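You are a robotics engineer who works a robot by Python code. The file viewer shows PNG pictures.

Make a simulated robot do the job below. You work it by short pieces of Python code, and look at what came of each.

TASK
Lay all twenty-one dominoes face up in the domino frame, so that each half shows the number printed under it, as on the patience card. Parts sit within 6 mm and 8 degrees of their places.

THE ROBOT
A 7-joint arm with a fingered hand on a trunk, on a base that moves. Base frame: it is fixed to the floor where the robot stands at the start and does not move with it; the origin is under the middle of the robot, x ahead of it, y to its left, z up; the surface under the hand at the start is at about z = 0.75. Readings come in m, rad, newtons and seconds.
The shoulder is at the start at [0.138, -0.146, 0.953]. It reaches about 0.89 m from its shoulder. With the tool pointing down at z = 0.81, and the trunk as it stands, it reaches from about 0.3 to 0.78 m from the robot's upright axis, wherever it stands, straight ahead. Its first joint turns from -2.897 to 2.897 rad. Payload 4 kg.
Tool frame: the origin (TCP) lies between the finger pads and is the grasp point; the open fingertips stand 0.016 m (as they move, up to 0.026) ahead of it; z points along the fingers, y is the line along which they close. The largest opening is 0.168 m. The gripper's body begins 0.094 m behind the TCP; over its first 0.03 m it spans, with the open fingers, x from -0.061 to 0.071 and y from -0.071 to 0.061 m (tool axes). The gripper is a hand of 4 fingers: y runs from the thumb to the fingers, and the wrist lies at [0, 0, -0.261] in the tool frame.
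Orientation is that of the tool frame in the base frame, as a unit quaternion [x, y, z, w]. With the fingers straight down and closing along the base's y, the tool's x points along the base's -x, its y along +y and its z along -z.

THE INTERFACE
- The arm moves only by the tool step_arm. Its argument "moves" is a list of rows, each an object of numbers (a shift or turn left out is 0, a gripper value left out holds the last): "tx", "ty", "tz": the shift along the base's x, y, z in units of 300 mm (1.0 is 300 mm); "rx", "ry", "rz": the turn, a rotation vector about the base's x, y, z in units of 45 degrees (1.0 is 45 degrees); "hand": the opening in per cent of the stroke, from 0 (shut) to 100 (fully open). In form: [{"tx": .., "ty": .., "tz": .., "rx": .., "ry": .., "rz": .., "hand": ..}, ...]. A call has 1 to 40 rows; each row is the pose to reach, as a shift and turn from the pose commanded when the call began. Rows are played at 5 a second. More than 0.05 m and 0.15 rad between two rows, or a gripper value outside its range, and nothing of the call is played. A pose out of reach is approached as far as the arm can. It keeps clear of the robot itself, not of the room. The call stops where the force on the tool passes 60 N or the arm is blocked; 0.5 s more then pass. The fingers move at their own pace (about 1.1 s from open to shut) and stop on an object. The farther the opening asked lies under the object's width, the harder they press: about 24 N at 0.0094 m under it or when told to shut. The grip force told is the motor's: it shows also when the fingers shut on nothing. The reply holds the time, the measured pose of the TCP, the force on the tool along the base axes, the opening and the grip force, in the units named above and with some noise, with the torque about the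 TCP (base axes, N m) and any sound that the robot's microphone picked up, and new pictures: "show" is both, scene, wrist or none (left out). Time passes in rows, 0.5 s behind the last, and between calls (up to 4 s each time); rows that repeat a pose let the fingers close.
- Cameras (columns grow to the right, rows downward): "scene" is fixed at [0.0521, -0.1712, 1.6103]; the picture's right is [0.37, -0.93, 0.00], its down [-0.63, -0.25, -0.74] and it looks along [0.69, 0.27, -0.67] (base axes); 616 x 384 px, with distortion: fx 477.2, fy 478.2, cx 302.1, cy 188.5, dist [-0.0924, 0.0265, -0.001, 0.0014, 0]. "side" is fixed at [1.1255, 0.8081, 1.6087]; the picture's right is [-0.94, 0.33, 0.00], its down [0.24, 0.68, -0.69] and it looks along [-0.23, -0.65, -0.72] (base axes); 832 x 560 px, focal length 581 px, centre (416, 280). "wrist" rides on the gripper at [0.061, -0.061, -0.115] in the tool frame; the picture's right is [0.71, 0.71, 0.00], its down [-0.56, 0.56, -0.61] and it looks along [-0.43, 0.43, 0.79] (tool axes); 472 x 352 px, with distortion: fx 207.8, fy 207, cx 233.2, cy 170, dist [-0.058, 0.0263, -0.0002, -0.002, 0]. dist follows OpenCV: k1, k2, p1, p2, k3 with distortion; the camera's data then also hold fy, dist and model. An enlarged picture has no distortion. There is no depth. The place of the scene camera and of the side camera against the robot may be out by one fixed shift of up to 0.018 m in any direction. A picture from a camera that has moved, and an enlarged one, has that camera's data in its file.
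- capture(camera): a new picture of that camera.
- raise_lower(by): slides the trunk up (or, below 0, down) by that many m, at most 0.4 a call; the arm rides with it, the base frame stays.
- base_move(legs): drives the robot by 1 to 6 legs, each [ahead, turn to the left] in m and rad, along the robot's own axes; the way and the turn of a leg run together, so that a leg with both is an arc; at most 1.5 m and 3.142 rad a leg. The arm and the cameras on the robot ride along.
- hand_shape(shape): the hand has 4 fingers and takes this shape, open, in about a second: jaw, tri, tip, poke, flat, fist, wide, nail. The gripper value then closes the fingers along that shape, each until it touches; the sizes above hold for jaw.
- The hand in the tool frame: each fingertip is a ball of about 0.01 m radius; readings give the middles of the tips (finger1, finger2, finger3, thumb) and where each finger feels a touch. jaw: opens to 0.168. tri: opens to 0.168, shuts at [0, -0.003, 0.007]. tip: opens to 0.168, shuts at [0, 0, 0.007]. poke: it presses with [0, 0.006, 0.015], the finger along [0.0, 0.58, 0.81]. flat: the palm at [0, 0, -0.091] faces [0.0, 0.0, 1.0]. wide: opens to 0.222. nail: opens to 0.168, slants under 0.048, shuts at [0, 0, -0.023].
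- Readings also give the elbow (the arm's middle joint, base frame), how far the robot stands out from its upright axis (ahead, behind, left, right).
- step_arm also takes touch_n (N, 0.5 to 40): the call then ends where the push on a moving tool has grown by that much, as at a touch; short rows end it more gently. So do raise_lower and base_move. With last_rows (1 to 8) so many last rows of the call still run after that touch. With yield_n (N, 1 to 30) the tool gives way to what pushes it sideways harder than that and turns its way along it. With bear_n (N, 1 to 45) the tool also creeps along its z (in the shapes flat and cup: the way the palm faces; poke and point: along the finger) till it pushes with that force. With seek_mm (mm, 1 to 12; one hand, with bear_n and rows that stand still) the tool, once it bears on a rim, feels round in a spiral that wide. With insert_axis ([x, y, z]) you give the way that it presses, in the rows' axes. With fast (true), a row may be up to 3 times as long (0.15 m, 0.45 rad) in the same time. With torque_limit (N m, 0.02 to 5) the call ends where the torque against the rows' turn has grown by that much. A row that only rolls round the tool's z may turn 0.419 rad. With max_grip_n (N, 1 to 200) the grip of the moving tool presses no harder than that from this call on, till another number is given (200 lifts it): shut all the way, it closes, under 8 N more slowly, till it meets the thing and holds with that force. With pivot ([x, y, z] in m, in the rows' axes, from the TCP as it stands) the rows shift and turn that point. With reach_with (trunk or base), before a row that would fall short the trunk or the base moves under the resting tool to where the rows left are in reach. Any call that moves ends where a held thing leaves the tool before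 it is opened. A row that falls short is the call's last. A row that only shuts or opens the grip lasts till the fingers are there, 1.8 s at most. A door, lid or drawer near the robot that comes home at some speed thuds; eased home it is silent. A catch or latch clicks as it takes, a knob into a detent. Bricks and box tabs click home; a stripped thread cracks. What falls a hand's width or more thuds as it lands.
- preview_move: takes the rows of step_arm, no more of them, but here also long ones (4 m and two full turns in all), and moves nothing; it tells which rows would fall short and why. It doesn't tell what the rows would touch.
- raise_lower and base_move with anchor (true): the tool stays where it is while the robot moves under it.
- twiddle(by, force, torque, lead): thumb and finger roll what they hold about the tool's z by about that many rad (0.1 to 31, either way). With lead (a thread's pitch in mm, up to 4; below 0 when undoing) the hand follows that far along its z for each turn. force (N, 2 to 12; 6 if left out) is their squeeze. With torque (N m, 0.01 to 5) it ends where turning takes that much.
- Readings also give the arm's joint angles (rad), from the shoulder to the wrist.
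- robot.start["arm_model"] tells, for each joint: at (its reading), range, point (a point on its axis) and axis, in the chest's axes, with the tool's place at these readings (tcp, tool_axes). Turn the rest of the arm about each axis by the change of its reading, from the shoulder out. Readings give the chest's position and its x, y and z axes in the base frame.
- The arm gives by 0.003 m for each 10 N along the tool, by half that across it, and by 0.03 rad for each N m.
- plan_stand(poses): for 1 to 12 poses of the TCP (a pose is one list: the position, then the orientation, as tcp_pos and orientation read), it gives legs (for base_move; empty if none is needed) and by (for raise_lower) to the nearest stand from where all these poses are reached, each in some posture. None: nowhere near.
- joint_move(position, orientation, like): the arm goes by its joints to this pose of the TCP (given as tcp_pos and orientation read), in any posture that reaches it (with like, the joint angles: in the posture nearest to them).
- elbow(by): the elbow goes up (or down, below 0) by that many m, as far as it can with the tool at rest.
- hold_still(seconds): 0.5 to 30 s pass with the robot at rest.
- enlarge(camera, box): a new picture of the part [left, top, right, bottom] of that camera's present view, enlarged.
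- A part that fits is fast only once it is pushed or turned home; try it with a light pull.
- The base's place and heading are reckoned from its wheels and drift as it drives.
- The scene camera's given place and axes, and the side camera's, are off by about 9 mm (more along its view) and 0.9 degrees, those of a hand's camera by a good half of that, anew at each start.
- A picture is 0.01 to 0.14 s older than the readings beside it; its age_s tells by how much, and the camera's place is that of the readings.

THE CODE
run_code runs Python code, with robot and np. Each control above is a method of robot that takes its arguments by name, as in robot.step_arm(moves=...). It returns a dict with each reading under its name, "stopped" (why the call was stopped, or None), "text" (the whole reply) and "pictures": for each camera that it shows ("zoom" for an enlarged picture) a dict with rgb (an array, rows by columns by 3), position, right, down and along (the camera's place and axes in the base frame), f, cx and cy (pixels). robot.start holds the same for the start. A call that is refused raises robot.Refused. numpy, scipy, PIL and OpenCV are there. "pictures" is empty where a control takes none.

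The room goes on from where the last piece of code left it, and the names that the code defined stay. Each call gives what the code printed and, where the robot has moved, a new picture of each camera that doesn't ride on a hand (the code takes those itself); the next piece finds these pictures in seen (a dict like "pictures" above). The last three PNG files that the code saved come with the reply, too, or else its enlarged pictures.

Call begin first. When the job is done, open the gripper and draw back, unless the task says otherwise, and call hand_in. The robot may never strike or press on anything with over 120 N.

Request:
begin()

```text
The code runs in /workdir/runs/start0.
clock: 0.0
tcp_pos: [0.4134, -0.278, 1.013]
orientation: [-0.001, 1.0, 0.0, 0.0]
ft_force: [-0.8, -0.2, -0.3]
ft_torque: [0.02, 0.0, 0.01]
finger_gap: 0.1679
grip_force: 0.1
shape: jaw
fingertips: [[0.0928, 0.0, 0.007], [-0.0001, 0.0936, 0.0076], [-0.0936, -0.0001, 0.0074], [0.0006, -0.0934, 0.0067]]
joint angles: [1.079, -0.634, -0.068, 1.845, 0.0, 1.365, -2.016]
elbow: [0.1544, -0.1509, 1.2993]
trunk travel left (down, up): [-0.517, 0.073]
robot x, y, heading: [-0.0032, -0.0028, 0.005]
stands out: [0.519, 0.255, 0.267, 0.383]
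chest position: [-0.0004, -0.0004, 1.0316]
chest axes: [[1.0, 0.0, 0.0], [0.0, 1.0, 0.0], [0.0, 0.0, 1.0]]
at 0 s; pictures: scene, side
```

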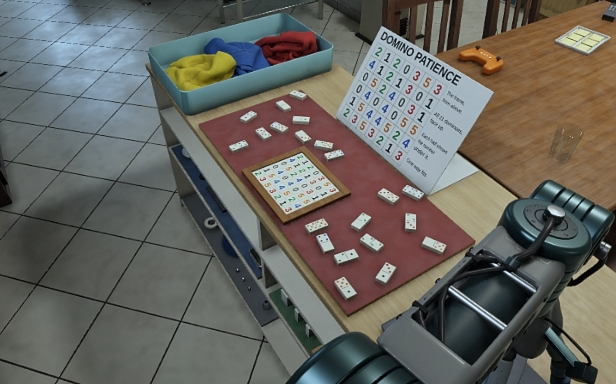

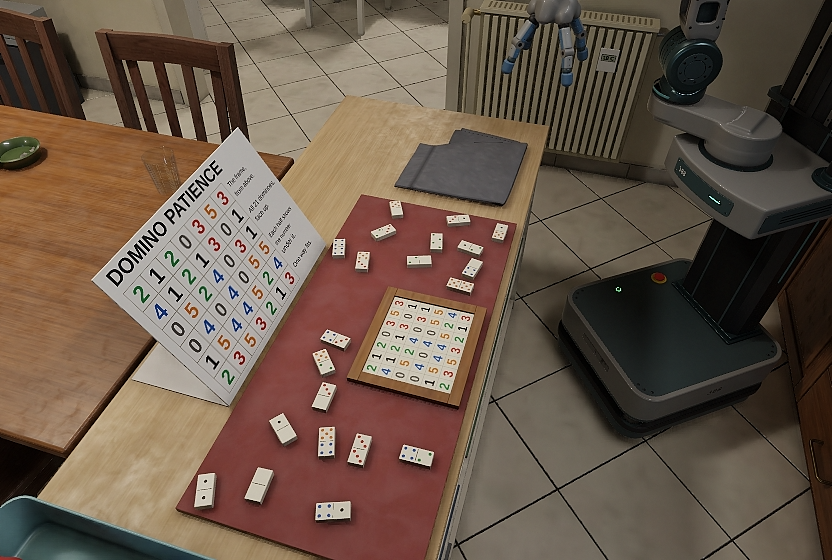

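```python
import numpy as np, cv2, json
from PIL import Image
print(robot.start.keys())
print(robot.start['arm_model'])
for k,v in robot.start['pictures'].items():
    print(k,{a:b for a,b in v.items() if a!='rgb'})
def save(p,name,scale=1):
    im=Image.fromarray(np.asarray(p['rgb']).astype(np.uint8))
    if scale!=1: im=im.resize((int(im.width*scale),int(im.height*scale)),Image.LANCZOS)
    im.save(name)
r=robot.enlarge(camera='scene',box=[330,20,500,200]); p=r['pictures']['zoom']; print(p['rgb'].shape,{a:b for a,b in p.items() if a!='rgb'}); save(p,'card.png')
r=robot.enlarge(camera='side',box=[340,275,500,415]); p=r['pictures']['zoom']; save(p,'frame.png'); zf=p
r=robot.capture(camera='wrist'); p=r['pictures']['wrist']; save(p,'w.png',2);print({a:b for a,b in p.items() if a!='rgb'})
```

```text
dict_keys(['stopped', 'text', 'clock', 'tcp_pos', 'orientation', 'ft_force', 'ft_torque', 'finger_gap', 'grip_force', 'shape', 'fingertips', 'joint angles', 'elbow', 'trunk travel left (down, up)', 'robot x, y, heading', 'stands out', 'chest position', 'chest axes', 'pictures', 'arm_model'])
{'at': [1.07844, -0.63321, -0.06842, 1.84569, -0.00017, 1.3645, -2.01603], 'range': [[-2.86234, 2.86234], [-2.35619, 2.35619], [-1.46608, 2.05949], [0.03491, 2.56563], [-1.46608, 1.46608], [-2.00713, 2.00713], [-3.00197, 3.00197]], 'point': [[0.06, 0.0, -0.1597], [0.1385, -0.1462, -0.0797], [0.1385, -0.1462, 0.0001], [0.1547, -0.154, 0.2642], [0.3482, -0.2463, 0.256], [0.4143, -0.2778, 0.2407], [0.4143, -0.2778, 0.1707]], 'axis': [[0.0, 0.0, -1.0], [0.0, 0.0, -1.0], [0.4307, 0.9025, 0.0], [0.4307, 0.9025, 0.0], [-0.185, 0.0882, -0.9788], [0.4305, 0.9026, 0.0], [-0.0001, 0.0, -1.0]], 'slides': [False, False, False, False, False, False, False], 'tcp': [0.4143, -0.2778, -0.0201], 'tool_axes':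 [[-1.0, -0.0001, 0.0001], [-0.0001, 1.0, 0.0], [-0.0001, 0.0, -1.0]]}
scene {'position': array([ 0.0521, -0.1712,  1.6103]), 'right': array([ 0.3674, -0.9301,  0.    ]), 'down': array([-0.6268, -0.2476, -0.7388]), 'along': array([ 0.6871,  0.2714, -0.674 ]), 'f': 477.2, 'cx': 302.1, 'cy': 188.5, 'fy': 478.2, 'dist': array([-0.0924,  0.0265, -0.001 ,  0.0014,  0.    ]), 'model': 'radial', 'age_s': 0.068}
wrist {'position': array([ 0.353 , -0.339 ,  1.1279]), 'right': array([-7.088e-01,  7.055e-01,  1.000e-04]), 'down': array([0.5562, 0.5587, 0.6152]), 'along': array([ 0.434 ,  0.4361, -0.7883]), 'f': 207.8, 'cx': 233.2, 'cy': 170.0, 'fy': 207.0, 'dist': array([-0.058 ,  0.0263, -0.0002, -0.002 ,  0.    ]), 'model': 'radial', 'age_s': 0.069}
side {'position': array([1.1255, 0.8081, 1.6087]), 'right': array([-0.9427,  0.3336,  0.    ]), 'down': array([ 0.2416,  0.6828, -0.6894]), 'along': array([-0.23  , -0.65  , -0.7243]), 'f': 580.9, 'cx': 416.0, 'cy': 280.0, 'age_s': 0.091}
(385, 616, 3) {'position': array([ 0.0521, -0.1712,  1.6103]), 'right': array([ 0.3674, -0.9301,  0.    ]), 'down': array([-0.6268, -0.2476, -0.7388]), 'along': array([ 0.6871,  0.2714, -0.674 ]), 'f': 999.2, 'cx': 66.6, 'cy': 360.4, 'age_s': 0.068}
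{'position': array([ 0.353 , -0.339 ,  1.1279]), 'right': array([-7.088e-01,  7.055e-01,  1.000e-04]), 'down': array([0.5562, 0.5587, 0.6152]), 'along': array([ 0.434 ,  0.4361, -0.7883]), 'f': 207.8, 'cx': 233.2, 'cy': 170.0, 'fy': 207.0, 'dist': array([-0.058 ,  0.0263, -0.0002, -0.002 ,  0.    ]), 'model': 'radial', 'age_s': 0.069}
at 0 s; pictures: card.png, frame.png, w.png
```

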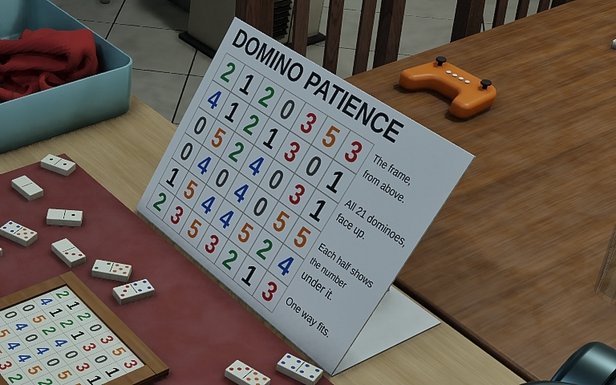

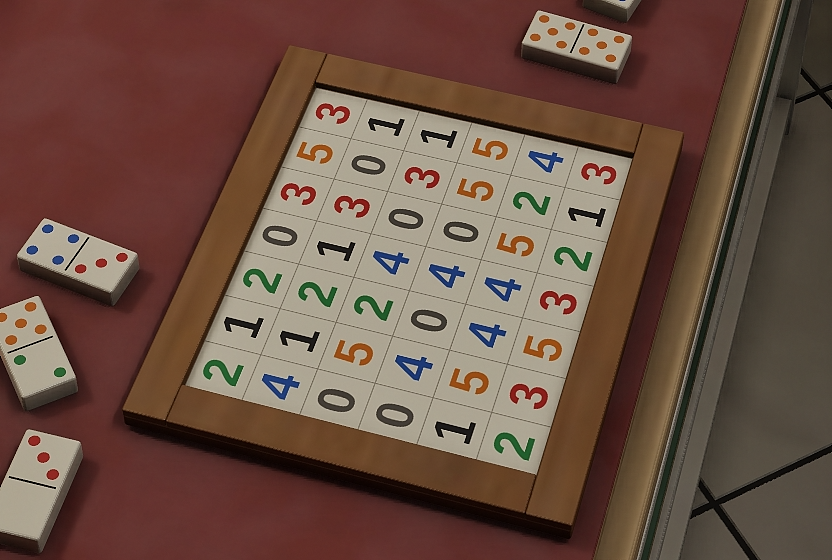

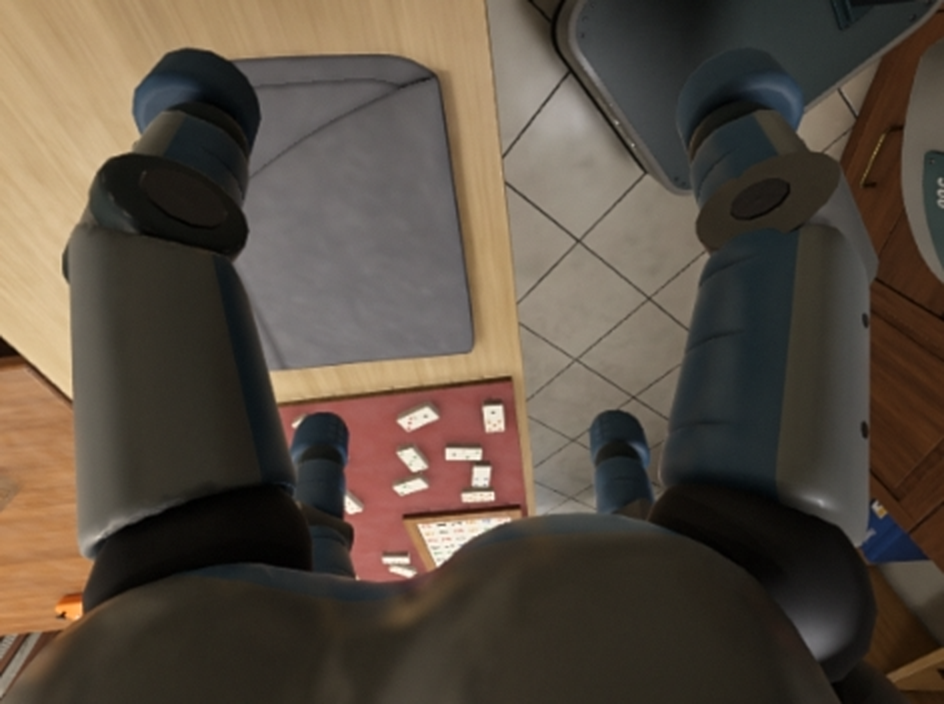

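```python
G=[[2,1,2,0,3,5,3],[4,1,2,1,3,0,1],[0,5,2,4,0,3,1],[0,4,0,4,0,5,5],[1,5,4,4,5,2,4],[2,3,5,3,2,1,3]]
sols=[]
def rec(cov,used,pl):
    f=next(((r,c) for r in range(6) for c in range(7) if (r,c) not in cov),None)
    if f is None: sols.append(list(pl)); return
    r,c=f
    for r2,c2 in((r,c+1),(r+1,c)):
        if r2<6 and c2<7 and (r2,c2) not in cov:
            k=tuple(sorted((G[r][c],G[r2][c2])))
            if k not in used: rec(cov|{f,(r2,c2)},used|{k},pl+[(f,(r2,c2),k)])
rec(set(),set(),[])
print(len(sols)); print(sols[0])
L=[[' ']*7 for _ in range(6)]
for i,(a,b,k) in enumerate(sols[0]):
    L[a[0]][a[1]]=L[b[0]][b[1]]=chr(97+i)
for r in range(6): print(' '.join(L[r][c]+str(G[r][c]) for c in range(7)))
def proj(p,P):
    P=np.asarray(P,float); d=P-p['position']
    z=d@p['along']; x=d@p['right']/z; y=d@p['down']/z
    if 'dist' in p and p['dist'] is not None:
        k1,k2,p1,p2,k3=p['dist']; r2=x*x+y*y; s=1+k1*r2+k2*r2*r2+k3*r2**3
        x,y=x*s+2*p1*x*y+p2*(r2+2*x*x), y*s+p1*(r2+2*y*y)+2*p2*x*y
    return np.stack([p['cx']+p['f']*x,p['cy']+p.get('fy',p['f'])*y],-1)
def ray(p,uv):
    uv=np.asarray(uv,float).reshape(-1,2)
    K=np.array([[p['f'],0,p['cx']],[0,p.get('fy',p['f']),p['cy']],[0,0,1]])
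    if 'dist' in p and p['dist'] is not None:
        n=cv2.undistortPointsIter(uv.reshape(-1,1,2),K,np.array(p['dist']),None,None,(3,50,1e-9)).reshape(-1,2)
    else: n=(uv-K[:2,2])/np.diag(K)[:2]
    return n[:,:1]*p['right']+n[:,1:]*p['down']+p['along']
def back(p,uv,z):
    d=ray(p,uv); t=(z-p['position'][2])/d[:,2]
    return p['position']+d*t[:,None]
s=robot.start['pictures']['side']; sc=robot.start['pictures']['scene']
print(back(s,[[361,195],[516,223],[177,509],[549,126],[346,97],[451,545]],0.75))
print(back(sc,[[475,241],[348,316],[199,125],[299,90]],0.75))
print(back(zf,[[318,86],[634,156],[537,475],[185,386]],0.755))
r=robot.enlarge(camera='side',box=[320,185,530,305]); za=r['pictures']['zoom']; save(za,'a.png')
r=robot.enlarge(camera='side',box=[170,320,460,535]); zb=r['pictures']['zoom']; save(zb,'b.png')
```

```text
1
[((0, 0), (0, 1), (1, 2)), ((0, 2), (1, 2), (2, 2)), ((0, 3), (1, 3), (0, 1)), ((0, 4), (1, 4), (3, 3)), ((0, 5), (0, 6), (3, 5)), ((1, 0), (1, 1), (1, 4)), ((1, 5), (2, 5), (0, 3)), ((1, 6), (2, 6), (1, 1)), ((2, 0), (2, 1), (0, 5)), ((2, 2), (3, 2), (0, 2)), ((2, 3), (3, 3), (4, 4)), ((2, 4), (3, 4), (0, 0)), ((3, 0), (3, 1), (0, 4)), ((3, 5), (3, 6), (5, 5)), ((4, 0), (4, 1), (1, 5)), ((4, 2), (5, 2), (4, 5)), ((4, 3), (5, 3), (3, 4)), ((4, 4), (5, 4), (2, 5)), ((4, 5), (4, 6), (2, 4)), ((5, 0), (5, 1), (2, 3)), ((5, 5), (5, 6), (1, 3))]
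a2 a1 b2 c0 d3 e5 e3
f4 f1 b2 c1 d3 g0 h1
i0 i5 j2 k4 l0 g3 h1
m0 m4 j0 k4 l0 n5 n5
o1 o5 p4 q4 r5 s2 s4
t2 t3 p5 q3 r2 u1 u3
[[ 0.88294568 -0.26832763  0.75      ]
 [ 0.58151449 -0.05441464  0.75      ]
 [ 1.34369233  0.36146826  0.75      ]
 [ 0.31698738 -0.38850549  0.75      ]
 [ 0.79951976 -0.72483685  0.75      ]
 [ 0.97953063  0.5448891   0.75      ]]
[[ 0.90762839 -0.281681    0.75      ]
 [ 0.59852566 -0.0580006   0.75      ]
 [ 1.08522652  0.58658289  0.75      ]
 [ 1.39575832  0.37121629  0.75      ]]
[[0.90759578 0.07088586 0.755     ]
 [0.7785172  0.16451869 0.755     ]
 [0.88877678 0.31468735 0.755     ]
 [1.01815374 0.22044543 0.755     ]]
at 0 s; pictures: a.png, b.png
```

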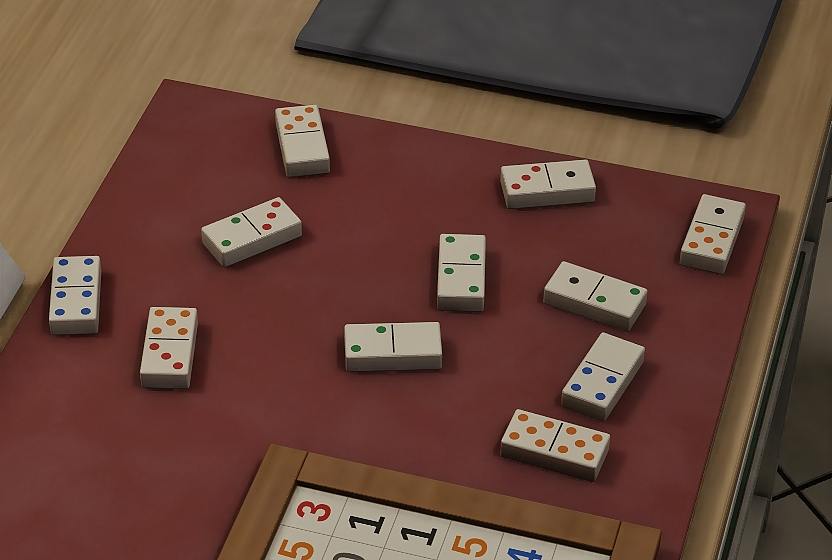

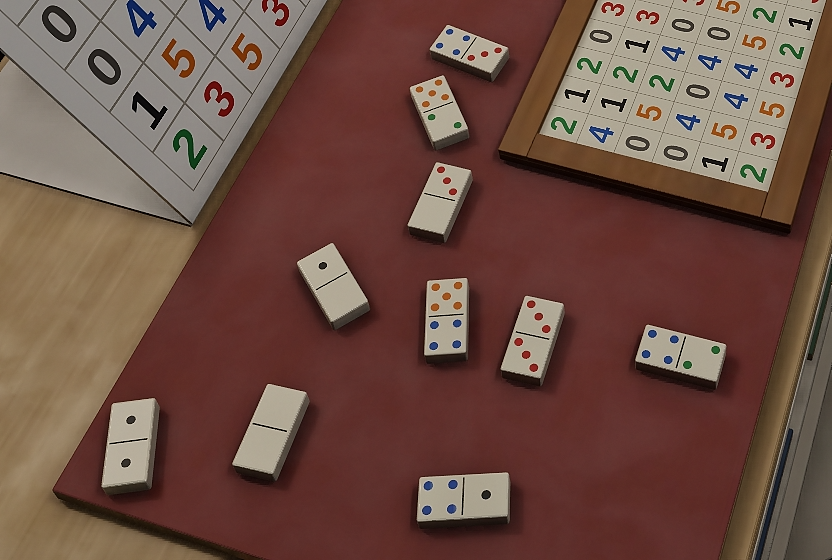

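```python
U=np.array([0.579,0.8155,0]);V=np.array([0.8155,-0.579,0])
def uv(P): P=np.atleast_2d(P); return np.round(np.c_[P@U,P@V,P[:,2]],3)
print('cabinet',uv(back(s,[[772,362],[800,440],[820,520]],0)))
print('base',back(s,[[560,310],[630,425],[785,360]],0.15))
def ortho(p,z,u0,u1,v0,v1,res,U=U,V=V):
    us=np.arange(u1,u0,-res); vs=np.arange(v1,v0,-res)
    uu,vv=np.meshgrid(us,vs)
    P=uu[...,None]*U+vv[...,None]*V+np.array([0,0,z])
    q=proj(p,P).astype(np.float32)
    ok=((P-p['position'])@p['along'])>0.01
    q[~ok]=-1
    return cv2.remap(np.asarray(p['rgb']).astype(np.uint8),q[...,0],q[...,1],cv2.INTER_CUBIC)
a=ortho(s,0,-0.8,1.8,-0.8,0.8,0.004); b=ortho(sc,0,-0.8,1.8,-0.8,0.8,0.004)
Image.fromarray(np.vstack([a,b])).save('floor.png')
from scipy.spatial.transform import Rotation as R
def qdown(yaw):  # yaw: turn about base z from start orientation
    return (R.from_euler('z',yaw)*R.from_quat([0,1,0,0])).as_quat()
pts=back(s,[[205,491],[333,511],[417,455],[396,209],[339,248],[499,232],[420,345]],0.76)
print(uv(pts))
r=robot.plan_stand(poses=[list(p)+list(qdown(-0.6)) for p in pts]); print(r['text'])
```

```text
cabinet [[-0.124 -0.389  0.   ]
 [ 0.163 -0.433  0.   ]
 [ 0.409 -0.446  0.   ]]
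base [[ 0.25936382 -0.21319848  0.15      ]
 [ 0.2842117   0.22768736  0.15      ]
 [-0.29101561  0.19549046  0.15      ]]
[[1.04  0.856 0.76 ]
 [1.016 0.66  0.76 ]
 [0.897 0.566 0.76 ]
 [0.331 0.776 0.76 ]
 [0.488 0.855 0.76 ]
 [0.344 0.536 0.76 ]
 [0.689 0.619 0.76 ]]
legs: None
by: None
at 0 s; pictures: scene, side, floor.png
```

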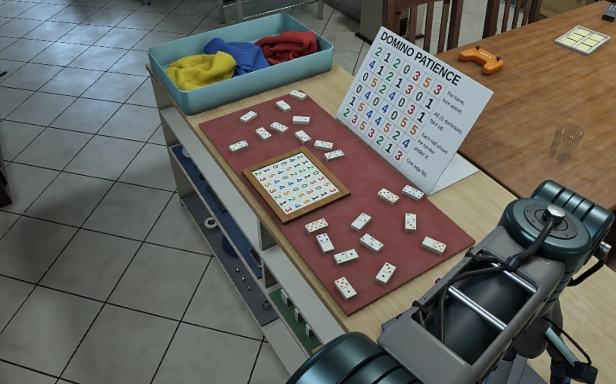

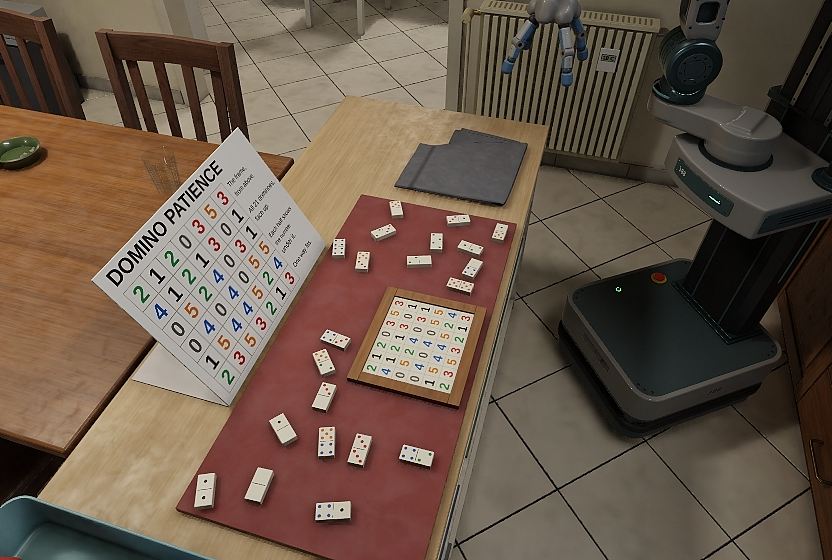

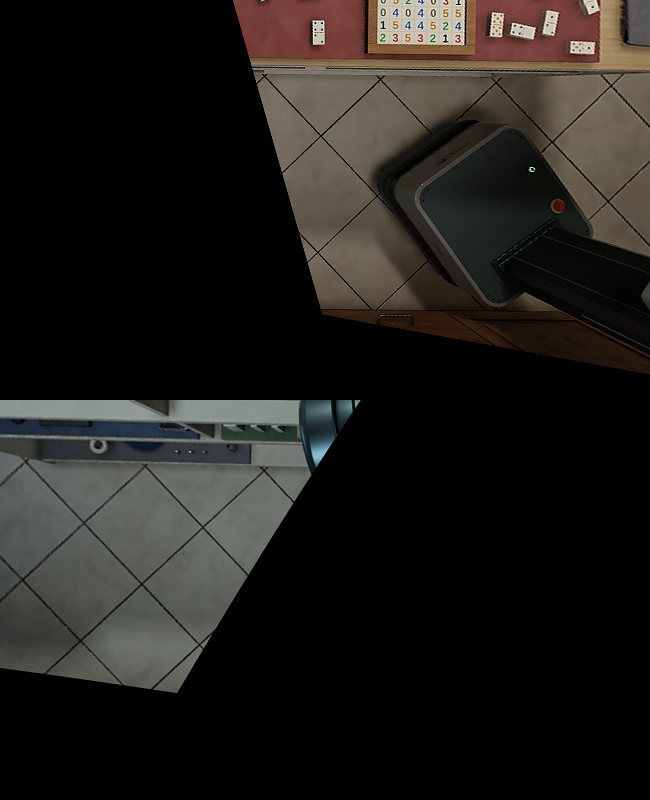

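```python
import time
tgt=0.735*U+0.06*V
h=np.arctan2(tgt[1],tgt[0]); print(h,np.linalg.norm(tgt))
r=robot.base_move(legs=[[0,h-0.005]]); print(r['text'])
r=robot.base_move(legs=[[0.4,0]]); print(r['text'])
```

```text
0.8719424670791809 0.7375486090972242
clock: 2.7
tcp_pos: [0.4778, 0.1474, 1.0131]
orientation: [-0.43, 0.903, 0.0, 0.0]
ft_force: [-0.3, -0.5, 0.4]
ft_torque: [0.0, 0.02, -0.04]
finger_gap: 0.1679
grip_force: 0.1
shape: jaw
fingertips: [[0.0928, 0.0, 0.007], [-0.0001, 0.0936, 0.0076], [-0.0936, -0.0001, 0.0074], [0.0006, -0.0934, 0.0067]]
joint angles: [1.077, -0.634, -0.066, 1.845, 0.002, 1.365, -2.016]
elbow: [0.218, 0.026, 1.2978]
trunk travel left (down, up): [-0.517, 0.073]
robot x, y, heading: [0.0043, -0.0008, 0.881]
stands out: [0.52, 0.259, 0.267, 0.383]
chest position: [-0.0003, -0.0004, 1.0316]
chest axes: [[0.63, 0.7766, 0.0], [-0.7766, 0.63, 0.0001], [0.0001, 0.0, 1.0]]
clock: 5.2
tcp_pos: [0.7296, 0.4677, 1.0127]
orientation: [-0.436, 0.9, 0.001, 0.001]
ft_force: [-0.5, -0.8, 0.3]
ft_torque: [-0.01, -0.03, 0.01]
finger_gap: 0.1679
grip_force: 0.0
shape: jaw
fingertips: [[0.0928, 0.0, 0.007], [-0.0001, 0.0936, 0.0076], [-0.0936, -0.0001, 0.0074], [0.0006, -0.0934, 0.0067]]
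joint angles: [1.077, -0.634, -0.066, 1.845, 0.0, 1.365, -2.016]
elbow: [0.4712, 0.3415, 1.297]
trunk travel left (down, up): [-0.517, 0.073]
robot x, y, heading: [0.2512, 0.3178, 0.904]
stands out: [0.52, 0.263, 0.267, 0.383]
chest position: [0.2546, 0.3156, 1.0321]
chest axes: [[0.6201, 0.7846, 0.0003], [-0.7846, 0.6201, 0.0], [-0.0001, -0.0002, 1.0]]
at 5 s; pictures: scene, side
```

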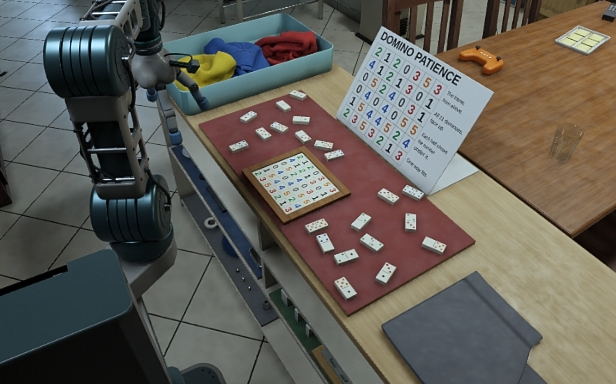

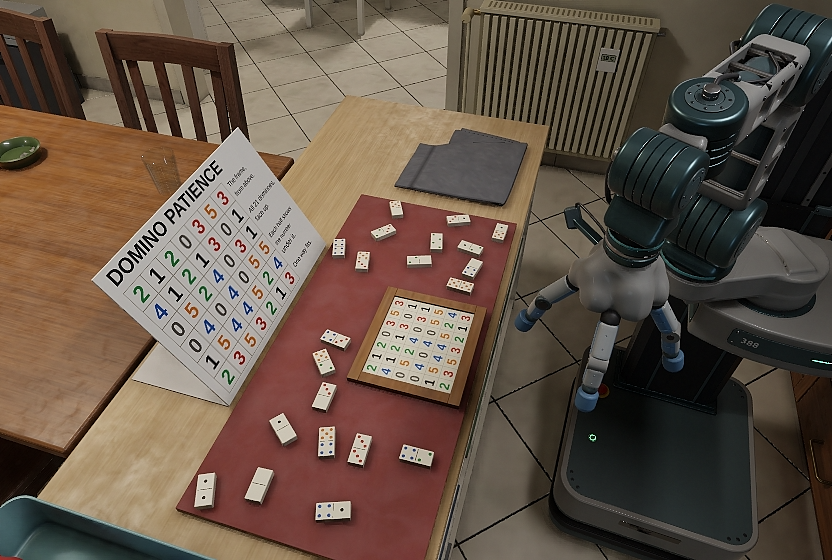

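```python
def basepose(r):
    c=np.array(r['chest position']); ax=np.array(r['chest axes'])
    return uv(c)[0], np.arctan2(ax[0][1],ax[0][0])
r=robot.base_move(legs=[[0.34,-0.15]]); print(basepose(r),r['stopped'])
hd=np.arctan2(V[1],V[0])
r=robot.base_move(legs=[[0,hd-basepose(r)[1]]]); print(basepose(r),r['stopped'],hd); print(r['text'])
```

```text
(array([0.742, 0.069, 1.033]), np.float64(0.7515918884747078)) None
(array([0.742, 0.069, 1.032]), np.float64(-0.6454212216404813)) None -0.6174018154098447
clock: 11.3
tcp_pos: [0.6514, 0.0923, 1.0117]
orientation: [0.318, 0.948, 0.0, 0.0]
ft_force: [-0.4, -0.6, 0.9]
ft_torque: [0.01, -0.02, 0.0]
finger_gap: 0.1679
grip_force: 0.0
shape: jaw
fingertips: [[0.0928, 0.0, 0.007], [-0.0001, 0.0936, 0.0076], [-0.0936, -0.0001, 0.0074], [0.0006, -0.0934, 0.0067]]
joint angles: [1.077, -0.632, -0.066, 1.845, -0.002, 1.365, -2.014]
elbow: [0.5173, 0.3476, 1.2968]
trunk travel left (down, up): [-0.517, 0.073]
robot x, y, heading: [0.49, 0.5673, -0.644]
stands out: [0.52, 0.255, 0.267, 0.383]
chest position: [0.4862, 0.5651, 1.0324]
chest axes: [[0.7988, -0.6015, 0.0], [0.6015, 0.7988, 0.0001], [0.0, -0.0001, 1.0]]
at 11 s; pictures: scene, side
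```

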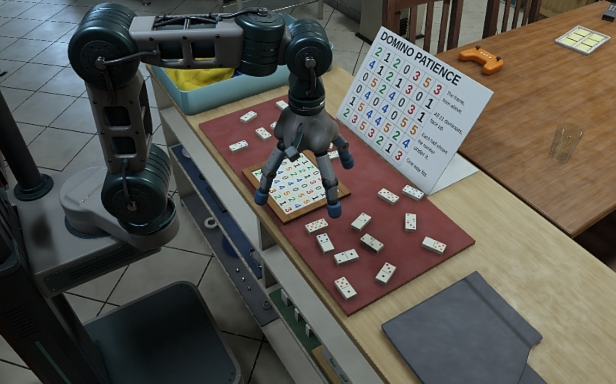

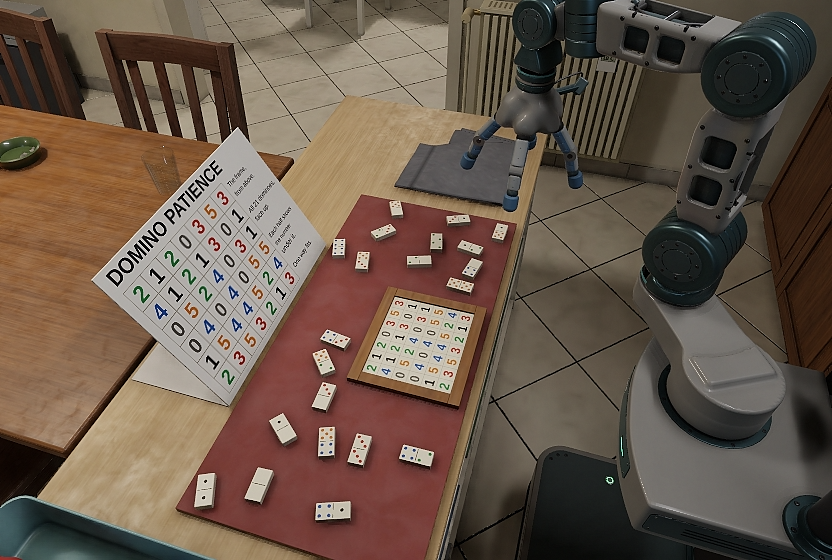

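```python
s2=seen['side']; sc2=seen['scene']
for z in (0.15,0.2,0.25):
    print(z,uv(back(s2,[[532,480],[522,555]],z)),uv(back(sc2,[[205,291],[238,365]],z)))
print(uv(back(sc2,[[215,262],[265,335]],0.0)))
# triangulate
def tri(ps,uvs):
    A=np.zeros((3,3));b=np.zeros(3);ds=[]
    for p,q in zip(ps,uvs):
        d=ray(p,q)[0]; d/=np.linalg.norm(d); M=np.eye(3)-np.outer(d,d); A+=M; b+=M@p['position']; ds.append((M,p['position']))
    X=np.linalg.solve(A,b); return X,[np.linalg.norm(M@(X-c)) for M,c in ds]
for a,b in (([361,195],[475,241]),([516,223],[348,316]),([177,509],[299,90])):
    X,e=tri([s2,sc2],[a,b]); print(uv(X),e)
r=robot.enlarge(camera='scene',box=[60,200,360,384]); save(r['pictures']['zoom'],'a.png')
```

```text
0.15 [[0.586 0.341 0.15 ]
 [0.778 0.338 0.15 ]] [[0.957 0.407 0.15 ]
 [0.631 0.373 0.15 ]]
0.2 [[0.61  0.345 0.2  ]
 [0.797 0.342 0.2  ]] [[0.921 0.398 0.2  ]
 [0.605 0.365 0.2  ]]
0.25 [[0.635 0.349 0.25 ]
 [0.815 0.346 0.25 ]] [[0.884 0.389 0.25 ]
 [0.58  0.357 0.25 ]]
[[1.182 0.535 0.   ]
 [0.76  0.54  0.   ]]
[[0.291 0.883 0.757]] [np.float64(0.01054550766542052), np.float64(0.010545507665420678)]
[[0.296 0.512 0.757]] [np.float64(0.00670057141353404), np.float64(0.006700571413533969)]
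[[1.075 0.889 0.771]] [np.float64(0.011852388313554677), np.float64(0.011852388313554766)]
at 11 s; pictures: a.png
```

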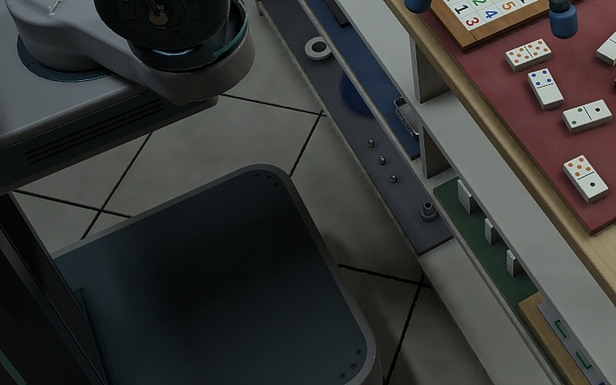

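```python
r=robot.base_move(legs=[[0.088,0.025]]); print(basepose(r),r['stopped'])
for p in pts:
    rr=robot.plan_stand(poses=[list(p+[0,0,0.02])+list(qdown(-0.6))]); print(uv(p),rr['text'].replace('\n',' '))
r=robot.hand_shape(shape='nail'); print(r['text'])
for h in (60,40,28,20,14,8,0):
    r=robot.step_arm(moves=[{'hand':h}]*3); print(h,r['finger_gap'],r['fingertips'])
r=robot.step_arm(moves=[{'hand':15}]*3)
r=robot.enlarge(camera='side',box=[420,60,620,240]); save(r['pictures']['zoom'],'a.png')
r=robot.capture(camera='wrist'); save(r['pictures']['wrist'],'w.png',2)
```

```text
(array([0.741, 0.16 , 1.032]), np.float64(-0.6190986314870167)) None
[[1.04  0.856 0.76 ]] legs: [[0.0, -1.571], [-0.375, 0.0], [0.0, 1.833]] by: 0.0
[[1.016 0.66  0.76 ]] legs: [[0.0, -1.571], [-0.075, 0.0], [0.0, 1.571]] by: 0.0
[[0.897 0.566 0.76 ]] legs: [] by: 0.0
[[0.331 0.776 0.76 ]] legs: [[0.0, -1.571], [0.15, 0.0], [0.0, 1.571]] by: 0.0
[[0.488 0.855 0.76 ]] legs: [[0.0, -1.571], [0.075, 0.0], [0.0, 1.571]] by: 0.0
[[0.344 0.536 0.76 ]] legs: [] by: 0.0
[[0.689 0.619 0.76 ]] legs: [] by: 0.0
clock: 13.5
tcp_pos: [0.7339, 0.0461, 1.0124]
orientation: [0.305, 0.952, 0.0, 0.0]
ft_force: [0.7, 1.2, -1.1]
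ft_torque: [-0.02, 0.0, 0.03]
finger_gap: 0.1679
grip_force: 0.0
shape: nail
fingertips: [[0.1202, -0.0001, -0.0091], [-0.0001, 0.0936, 0.0076], [-0.1201, -0.0001, -0.0088], [0.0006, -0.0934, 0.0067]]
joint angles: [1.077, -0.632, -0.066, 1.845, 0.0, 1.365, -2.016]
elbow: [0.5957, 0.2982, 1.295]
trunk travel left (down, up): [-0.517, 0.073]
robot x, y, heading: [0.5543, 0.5154, -0.621]
stands out: [0.549, 0.262, 0.267, 0.383]
chest position: [0.5571, 0.5138, 1.033]
chest axes: [[0.8138, -0.5811, 0.0], [0.5811, 0.8138, 0.0001], [0.0, -0.0001, 1.0]]
60 0.1018 [[0.1242, -0.0006, -0.0132], [-0.0006, 0.0602, 0.0072], [-0.1237, -0.0002, -0.0128], [0.0003, -0.0601, 0.0065]]
40 0.0674 [[0.1242, -0.0006, -0.0132], [-0.0004, 0.0422, 0.001], [-0.1237, -0.0002, -0.0128], [0.0008, -0.0429, 0.0016]]
28 0.0465 [[0.1242, -0.0006, -0.0132], [0.0003, 0.0332, -0.0233], [-0.1237, -0.0002, -0.0128], [-0.0007, -0.0308, -0.0223]]
20 0.0339 [[0.1246, -0.0003, -0.0119], [-0.0001, 0.0262, -0.0239], [-0.1237, -0.0002, -0.0128], [-0.0007, -0.026, -0.0231]]
14 0.022 [[0.1205, -0.0004, -0.0105], [-0.0002, 0.019, -0.0257], [-0.1218, -0.0005, -0.01], [0.0005, -0.0194, -0.0253]]
8 0.0137 [[0.1245, -0.0006, -0.0124], [0.0001, 0.0156, -0.0235], [-0.1237, 0.0, -0.0126], [-0.0003, -0.0168, -0.0236]]
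0 0.0002 [[0.1122, 0.0, -0.0031], [-0.0003, 0.006, -0.0244], [-0.1119, -0.0002, -0.002], [-0.0003, -0.0057, -0.0248]]
at 26 s; pictures: scene, side, a.png, w.png
```

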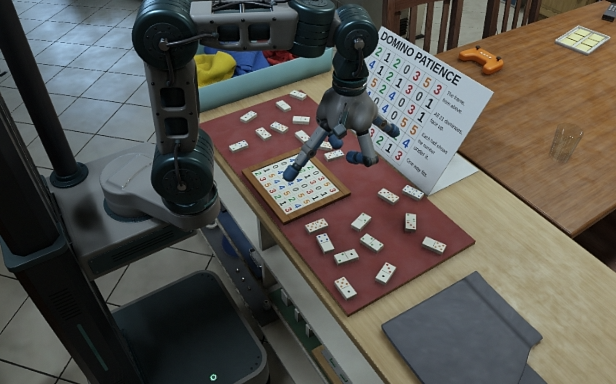

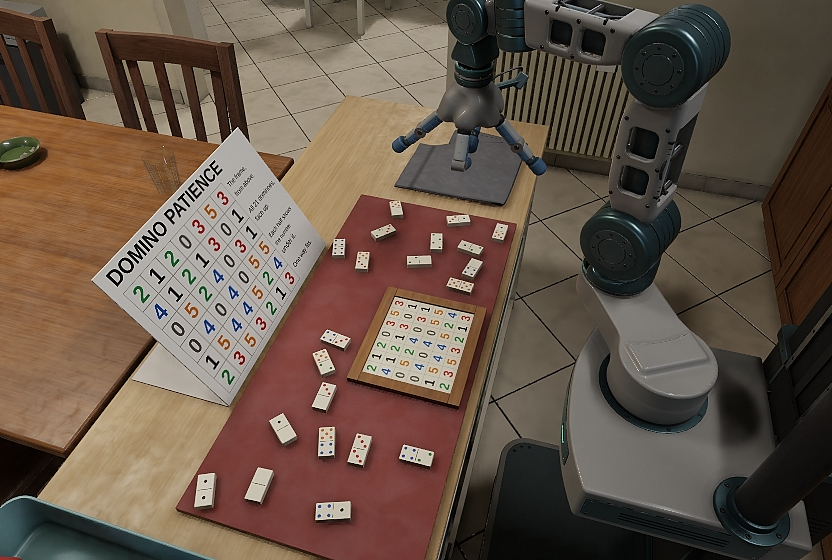

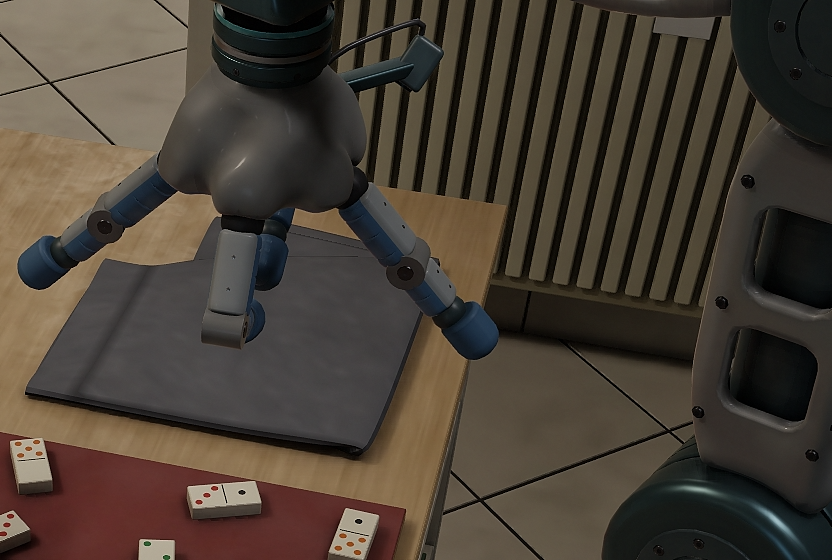

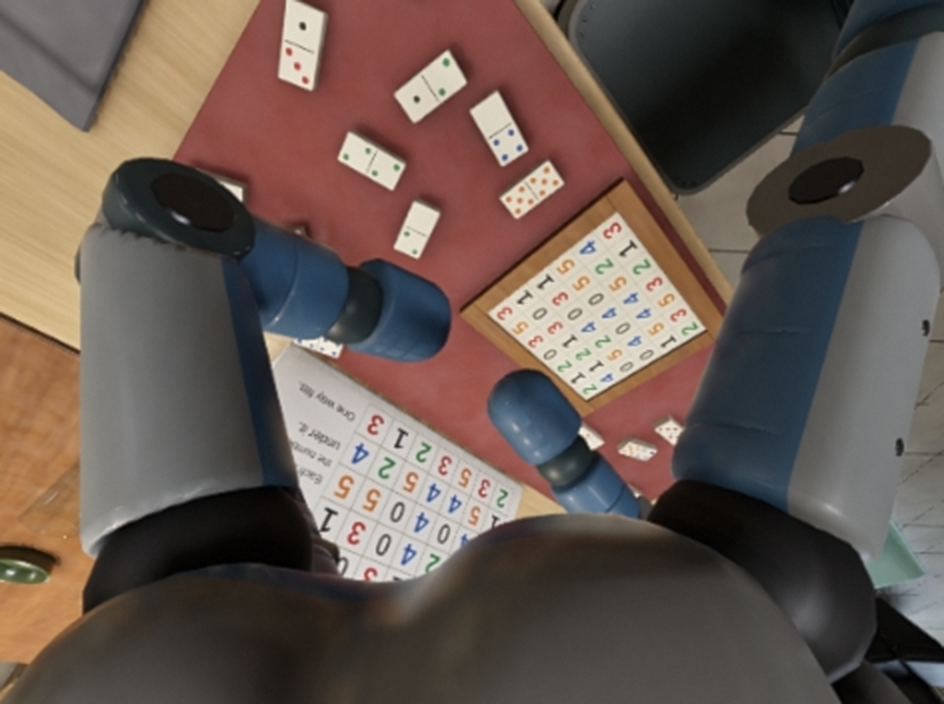

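```python
r=robot.hand_shape(shape='tip'); print(r['text'])
for h in (60,40,35,28,20,14,8,0):
    r=robot.step_arm(moves=[{'hand':h}]*3); print(h,r['finger_gap'],r['fingertips'])
r=robot.step_arm(moves=[{'hand':15}]*3)
r=robot.enlarge(camera='scene',box=[270,70,430,190]); save(r['pictures']['zoom'],'a.png')
r=robot.enlarge(camera='side',box=[390,70,560,200]); save(r['pictures']['zoom'],'b.png')
r=robot.capture(camera='wrist'); save(r['pictures']['wrist'],'w.png',2)
```

```text
clock: 26.7
tcp_pos: [0.734, 0.0461, 1.0123]
orientation: [0.305, 0.952, 0.0, 0.0]
ft_force: [-0.8, 0.3, 0.6]
ft_torque: [-0.01, -0.03, 0.0]
finger_gap: 0.166
grip_force: 0.1
shape: tip
fingertips: [[0.1244, 0.0002, -0.0132], [-0.0002, 0.0912, 0.0064], [-0.1237, 0.0007, -0.0123], [-0.0002, -0.0916, 0.0061]]
joint angles: [1.077, -0.632, -0.066, 1.845, 0.0, 1.365, -2.016]
elbow: [0.5957, 0.2982, 1.295]
trunk travel left (down, up): [-0.517, 0.073]
robot x, y, heading: [0.5543, 0.5154, -0.621]
stands out: [0.552, 0.262, 0.267, 0.382]
chest position: [0.5571, 0.5138, 1.033]
chest axes: [[0.8139, -0.581, 0.0], [0.581, 0.8139, 0.0001], [0.0, -0.0001, 1.0]]
60 0.1003 [[0.1244, 0.0002, -0.0132], [0.0003, 0.06, 0.0064], [-0.1237, 0.0007, -0.0123], [0.0007, -0.06, 0.0075]]
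40 0.0671 [[0.1244, 0.0002, -0.0132], [0.0, 0.0432, 0.0055], [-0.1237, 0.0007, -0.0123], [0.0001, -0.0424, 0.0067]]
35 0.0584 [[0.1244, 0.0002, -0.0132], [-0.0002, 0.0383, 0.0072], [-0.1241, 0.0004, -0.012], [-0.0009, -0.0395, 0.0076]]
28 0.0462 [[0.1238, -0.0001, -0.0124], [0.0001, 0.0337, 0.007], [-0.1241, 0.0004, -0.012], [0.0008, -0.0336, 0.0072]]
20 0.0329 [[0.1234, -0.0002, -0.0121], [0.0001, 0.0249, 0.0069], [-0.1233, 0.0004, -0.0116], [-0.0003, -0.0259, 0.0061]]
14 0.0242 [[0.1243, -0.0001, -0.012], [0.0006, 0.0198, 0.0058], [-0.1235, -0.0005, -0.0121], [0.0002, -0.0211, 0.0065]]
8 0.0146 [[0.1233, -0.0004, -0.0125], [-0.0003, 0.0151, 0.0058], [-0.1231, 0.0001, -0.0113], [-0.0008, -0.0149, 0.0056]]
0 0.0 [[0.1127, -0.0001, -0.0022], [0.0007, 0.0076, 0.0056], [-0.1131, 0.0005, -0.0033], [-0.0002, -0.0052, 0.0056]]
at 40 s; pictures: scene, side, a.png, b.png, w.png
```

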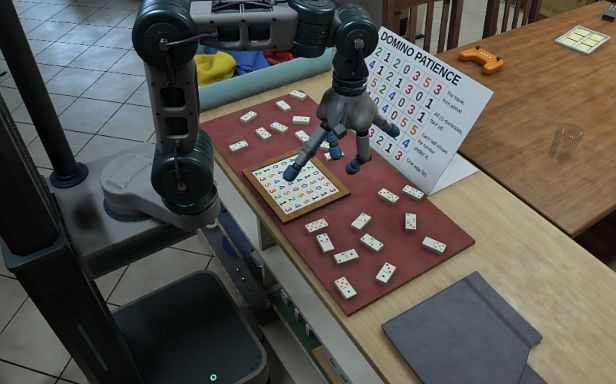

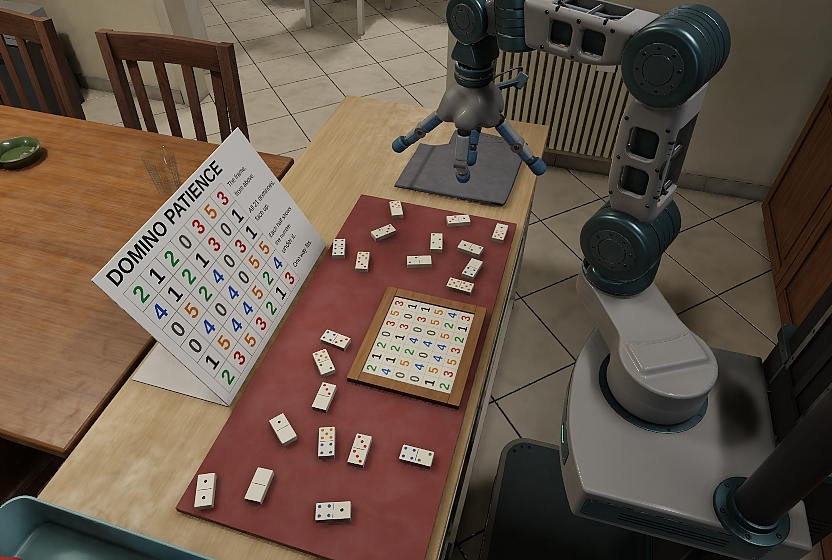

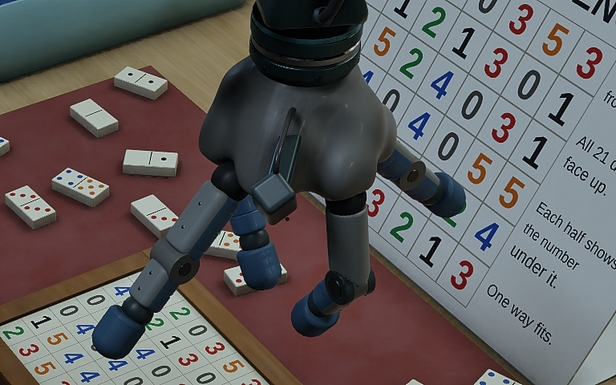

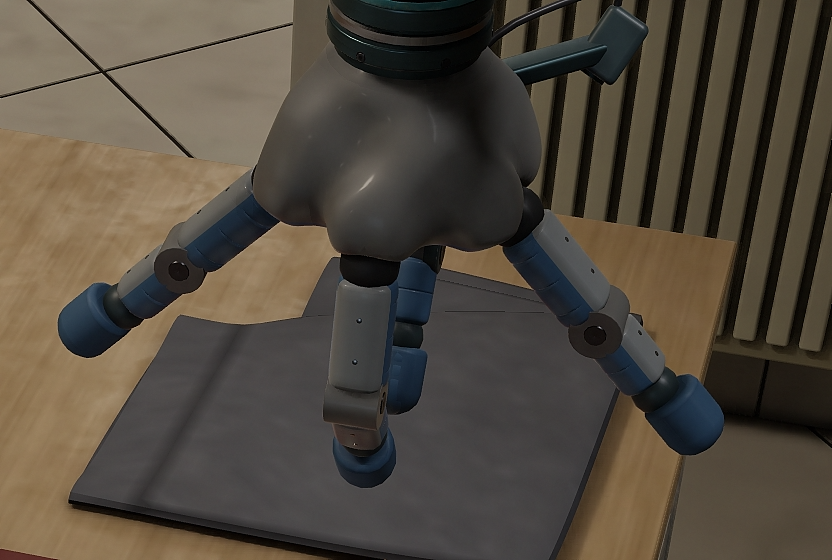

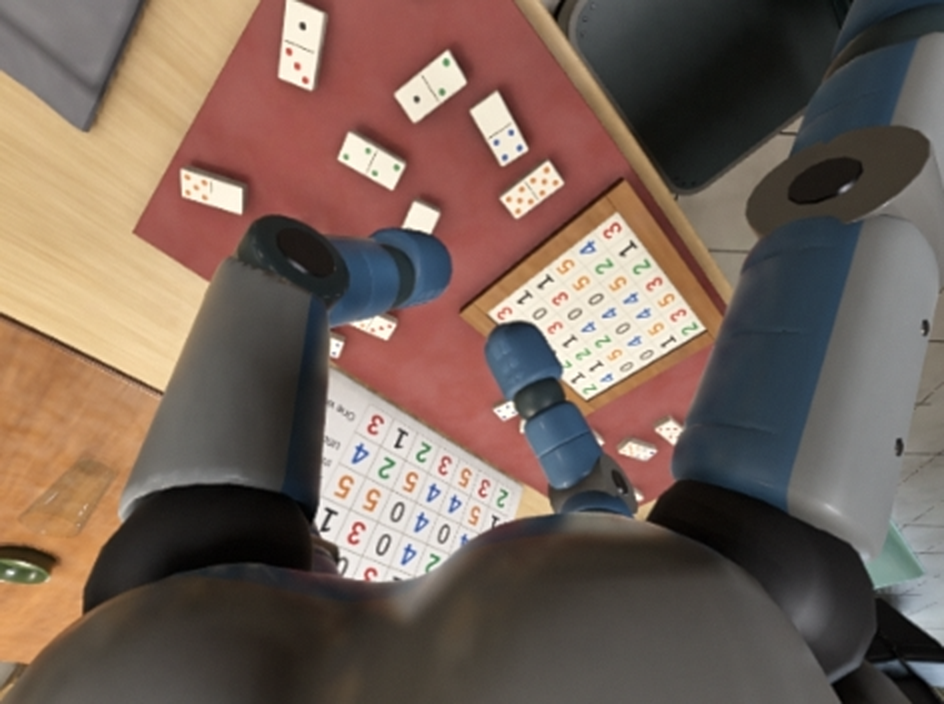

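```python
r=robot.hold_still(seconds=0.5); print({k:r[k] for k in ('tcp_pos','orientation','ft_force')})
last=r
def W(u,v,z): return u*U+v*V+np.array([0,0,z])
def Rd(yaw): return R.from_euler('z',yaw)*R.from_quat([0,1,0,0])
def yaw_of(r):
    M=R.from_quat(r['orientation']).as_matrix(); return np.arctan2(-M[0,1],M[1,1])
def wrap(a): return (a+np.pi)%(2*np.pi)-np.pi
def rows_to(pos,yaw=None,dyaw=None,step=0.03,astep=0.13,hand=None,hold=0):
    p0=np.array(last['tcp_pos']); R0=R.from_quat(last['orientation']); y0=yaw_of(last)
    if dyaw is None: dyaw=0 if yaw is None else wrap(yaw-y0)
    tilt=(Rd(y0)*R0.inv()).as_rotvec()
    d=np.asarray(pos)-p0
    n=max(1,int(np.ceil(max(np.linalg.norm(d)/step,abs(dyaw)/astep))))
    rows=[]
    for i in range(1,n+1):
        t=i/n; rv=(R.from_euler('z',dyaw*t)*R.from_rotvec(tilt*t)).as_rotvec()
        if abs(dyaw*t)>np.pi: 
            a=np.linalg.norm(rv); rv=rv/a*(a-2*np.pi)
        row=dict(tx=d[0]*t/0.3,ty=d[1]*t/0.3,tz=d[2]*t/0.3,rx=rv[0]/(np.pi/4),ry=rv[1]/(np.pi/4),rz=rv[2]/(np.pi/4))
        row={k:float(v) for k,v in row.items()}
        if hand is not None: row['hand']=hand
        rows.append(row)
    return rows+[rows[-1]]*hold
def move(pos,yaw=None,dyaw=None,step=0.03,astep=0.13,hand=None,hold=0,**kw):
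    global last
    rows=rows_to(pos,yaw,dyaw,step,astep,hand,hold)
    assert len(rows)<=40
    last=robot.step_arm(moves=rows,**kw)
    if last['stopped']: print('STOP',last['stopped'])
    return last
for p in pts:
    rr=robot.preview_move(moves=rows_to(p+[0,0,0.015],-0.62)); print(uv(p),rr['text'].replace('\n',' '))
r=move(W(0.677,0.60,0.93),-0.62,hand=100); print(r['text'])
r=robot.capture(camera='wrist'); save(r['pictures']['wrist'],'w.png',2); print(r.keys())
```

```text
{'tcp_pos': [0.734, 0.0461, 1.0123], 'orientation': [0.305, 0.952, 0.0, 0.0], 'ft_force': [-0.6, -0.6, 0.1]}
[[1.04  0.856 0.76 ]] every row is in reach fingertips at the last pose, as now bent (base frame): [[1.2, 0.424, 0.787], [1.313, 0.37, 0.768], [1.402, 0.28, 0.788], [1.288, 0.334, 0.768]]
[[1.016 0.66  0.76 ]] every row is in reach fingertips at the last pose, as now bent (base frame): [[1.026, 0.517, 0.787], [1.14, 0.463, 0.768], [1.228, 0.374, 0.788], [1.114, 0.428, 0.768]]
[[0.897 0.566 0.76 ]] every row is in reach fingertips at the last pose, as now bent (base frame): [[0.881, 0.476, 0.787], [0.994, 0.422, 0.768], [1.083, 0.332, 0.788], [0.969, 0.386, 0.768]]
[[0.331 0.776 0.76 ]] every row is in reach fingertips at the last pose, as now bent (base frame): [[0.724, -0.108, 0.787], [0.838, -0.162, 0.768], [0.926, -0.252, 0.788], [0.812, -0.198, 0.768]]
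[[0.488 0.855 0.76 ]] every row is in reach fingertips at the last pose, as now bent (base frame): [[0.879, -0.025, 0.787], [0.993, -0.079, 0.768], [1.081, -0.169, 0.788], [0.967, -0.115, 0.768]]
[[0.344 0.536 0.76 ]] every row is in reach fingertips at the last pose, as now bent (base frame): [[0.536, 0.042, 0.787], [0.65, -0.012, 0.768], [0.738, -0.102, 0.788], [0.624, -0.048, 0.768]]
[[0.689 0.619 0.76 ]] every row is in reach fingertips at the last pose, as now bent (base frame): [[0.803, 0.275, 0.787], [0.917, 0.221, 0.768], [1.005, 0.131, 0.788], [0.892, 0.185, 0.768]]
clock: 42.2
tcp_pos: [0.8807, 0.2038, 0.9294]
orientation: [0.305, 0.952, -0.001, -0.001]
ft_force: [-1.3, -0.6, -0.6]
ft_torque: [0.02, -0.01, 0.02]
finger_gap: 0.1677
grip_force: 0.0
shape: tip
fingertips: [[0.1237, -0.0001, -0.0132], [0.0001, 0.0939, 0.0075], [-0.124, -0.0008, -0.0124], [0.0, -0.0939, 0.0076]]
joint angles: [0.677, -0.84, -0.185, 2.255, 0.005, 1.073, -1.414]
elbow: [0.6374, 0.3232, 1.2942]
joints allow a turn about the tool's z of: [4.887, -1.571]
trunk travel left (down, up): [-0.517, 0.073]
robot x, y, heading: [0.5543, 0.5154, -0.621]
stands out: [0.579, 0.262, 0.267, 0.267]
chest position: [0.5569, 0.5137, 1.033]
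chest axes: [[0.814, -0.5809, 0.0001], [0.5809, 0.814, 0.0003], [-0.0002, -0.0001, 1.0]]
dict_keys(['stopped', 'text', 'taken', 'pictures'])
at 42 s; pictures: scene, side, w.png
```

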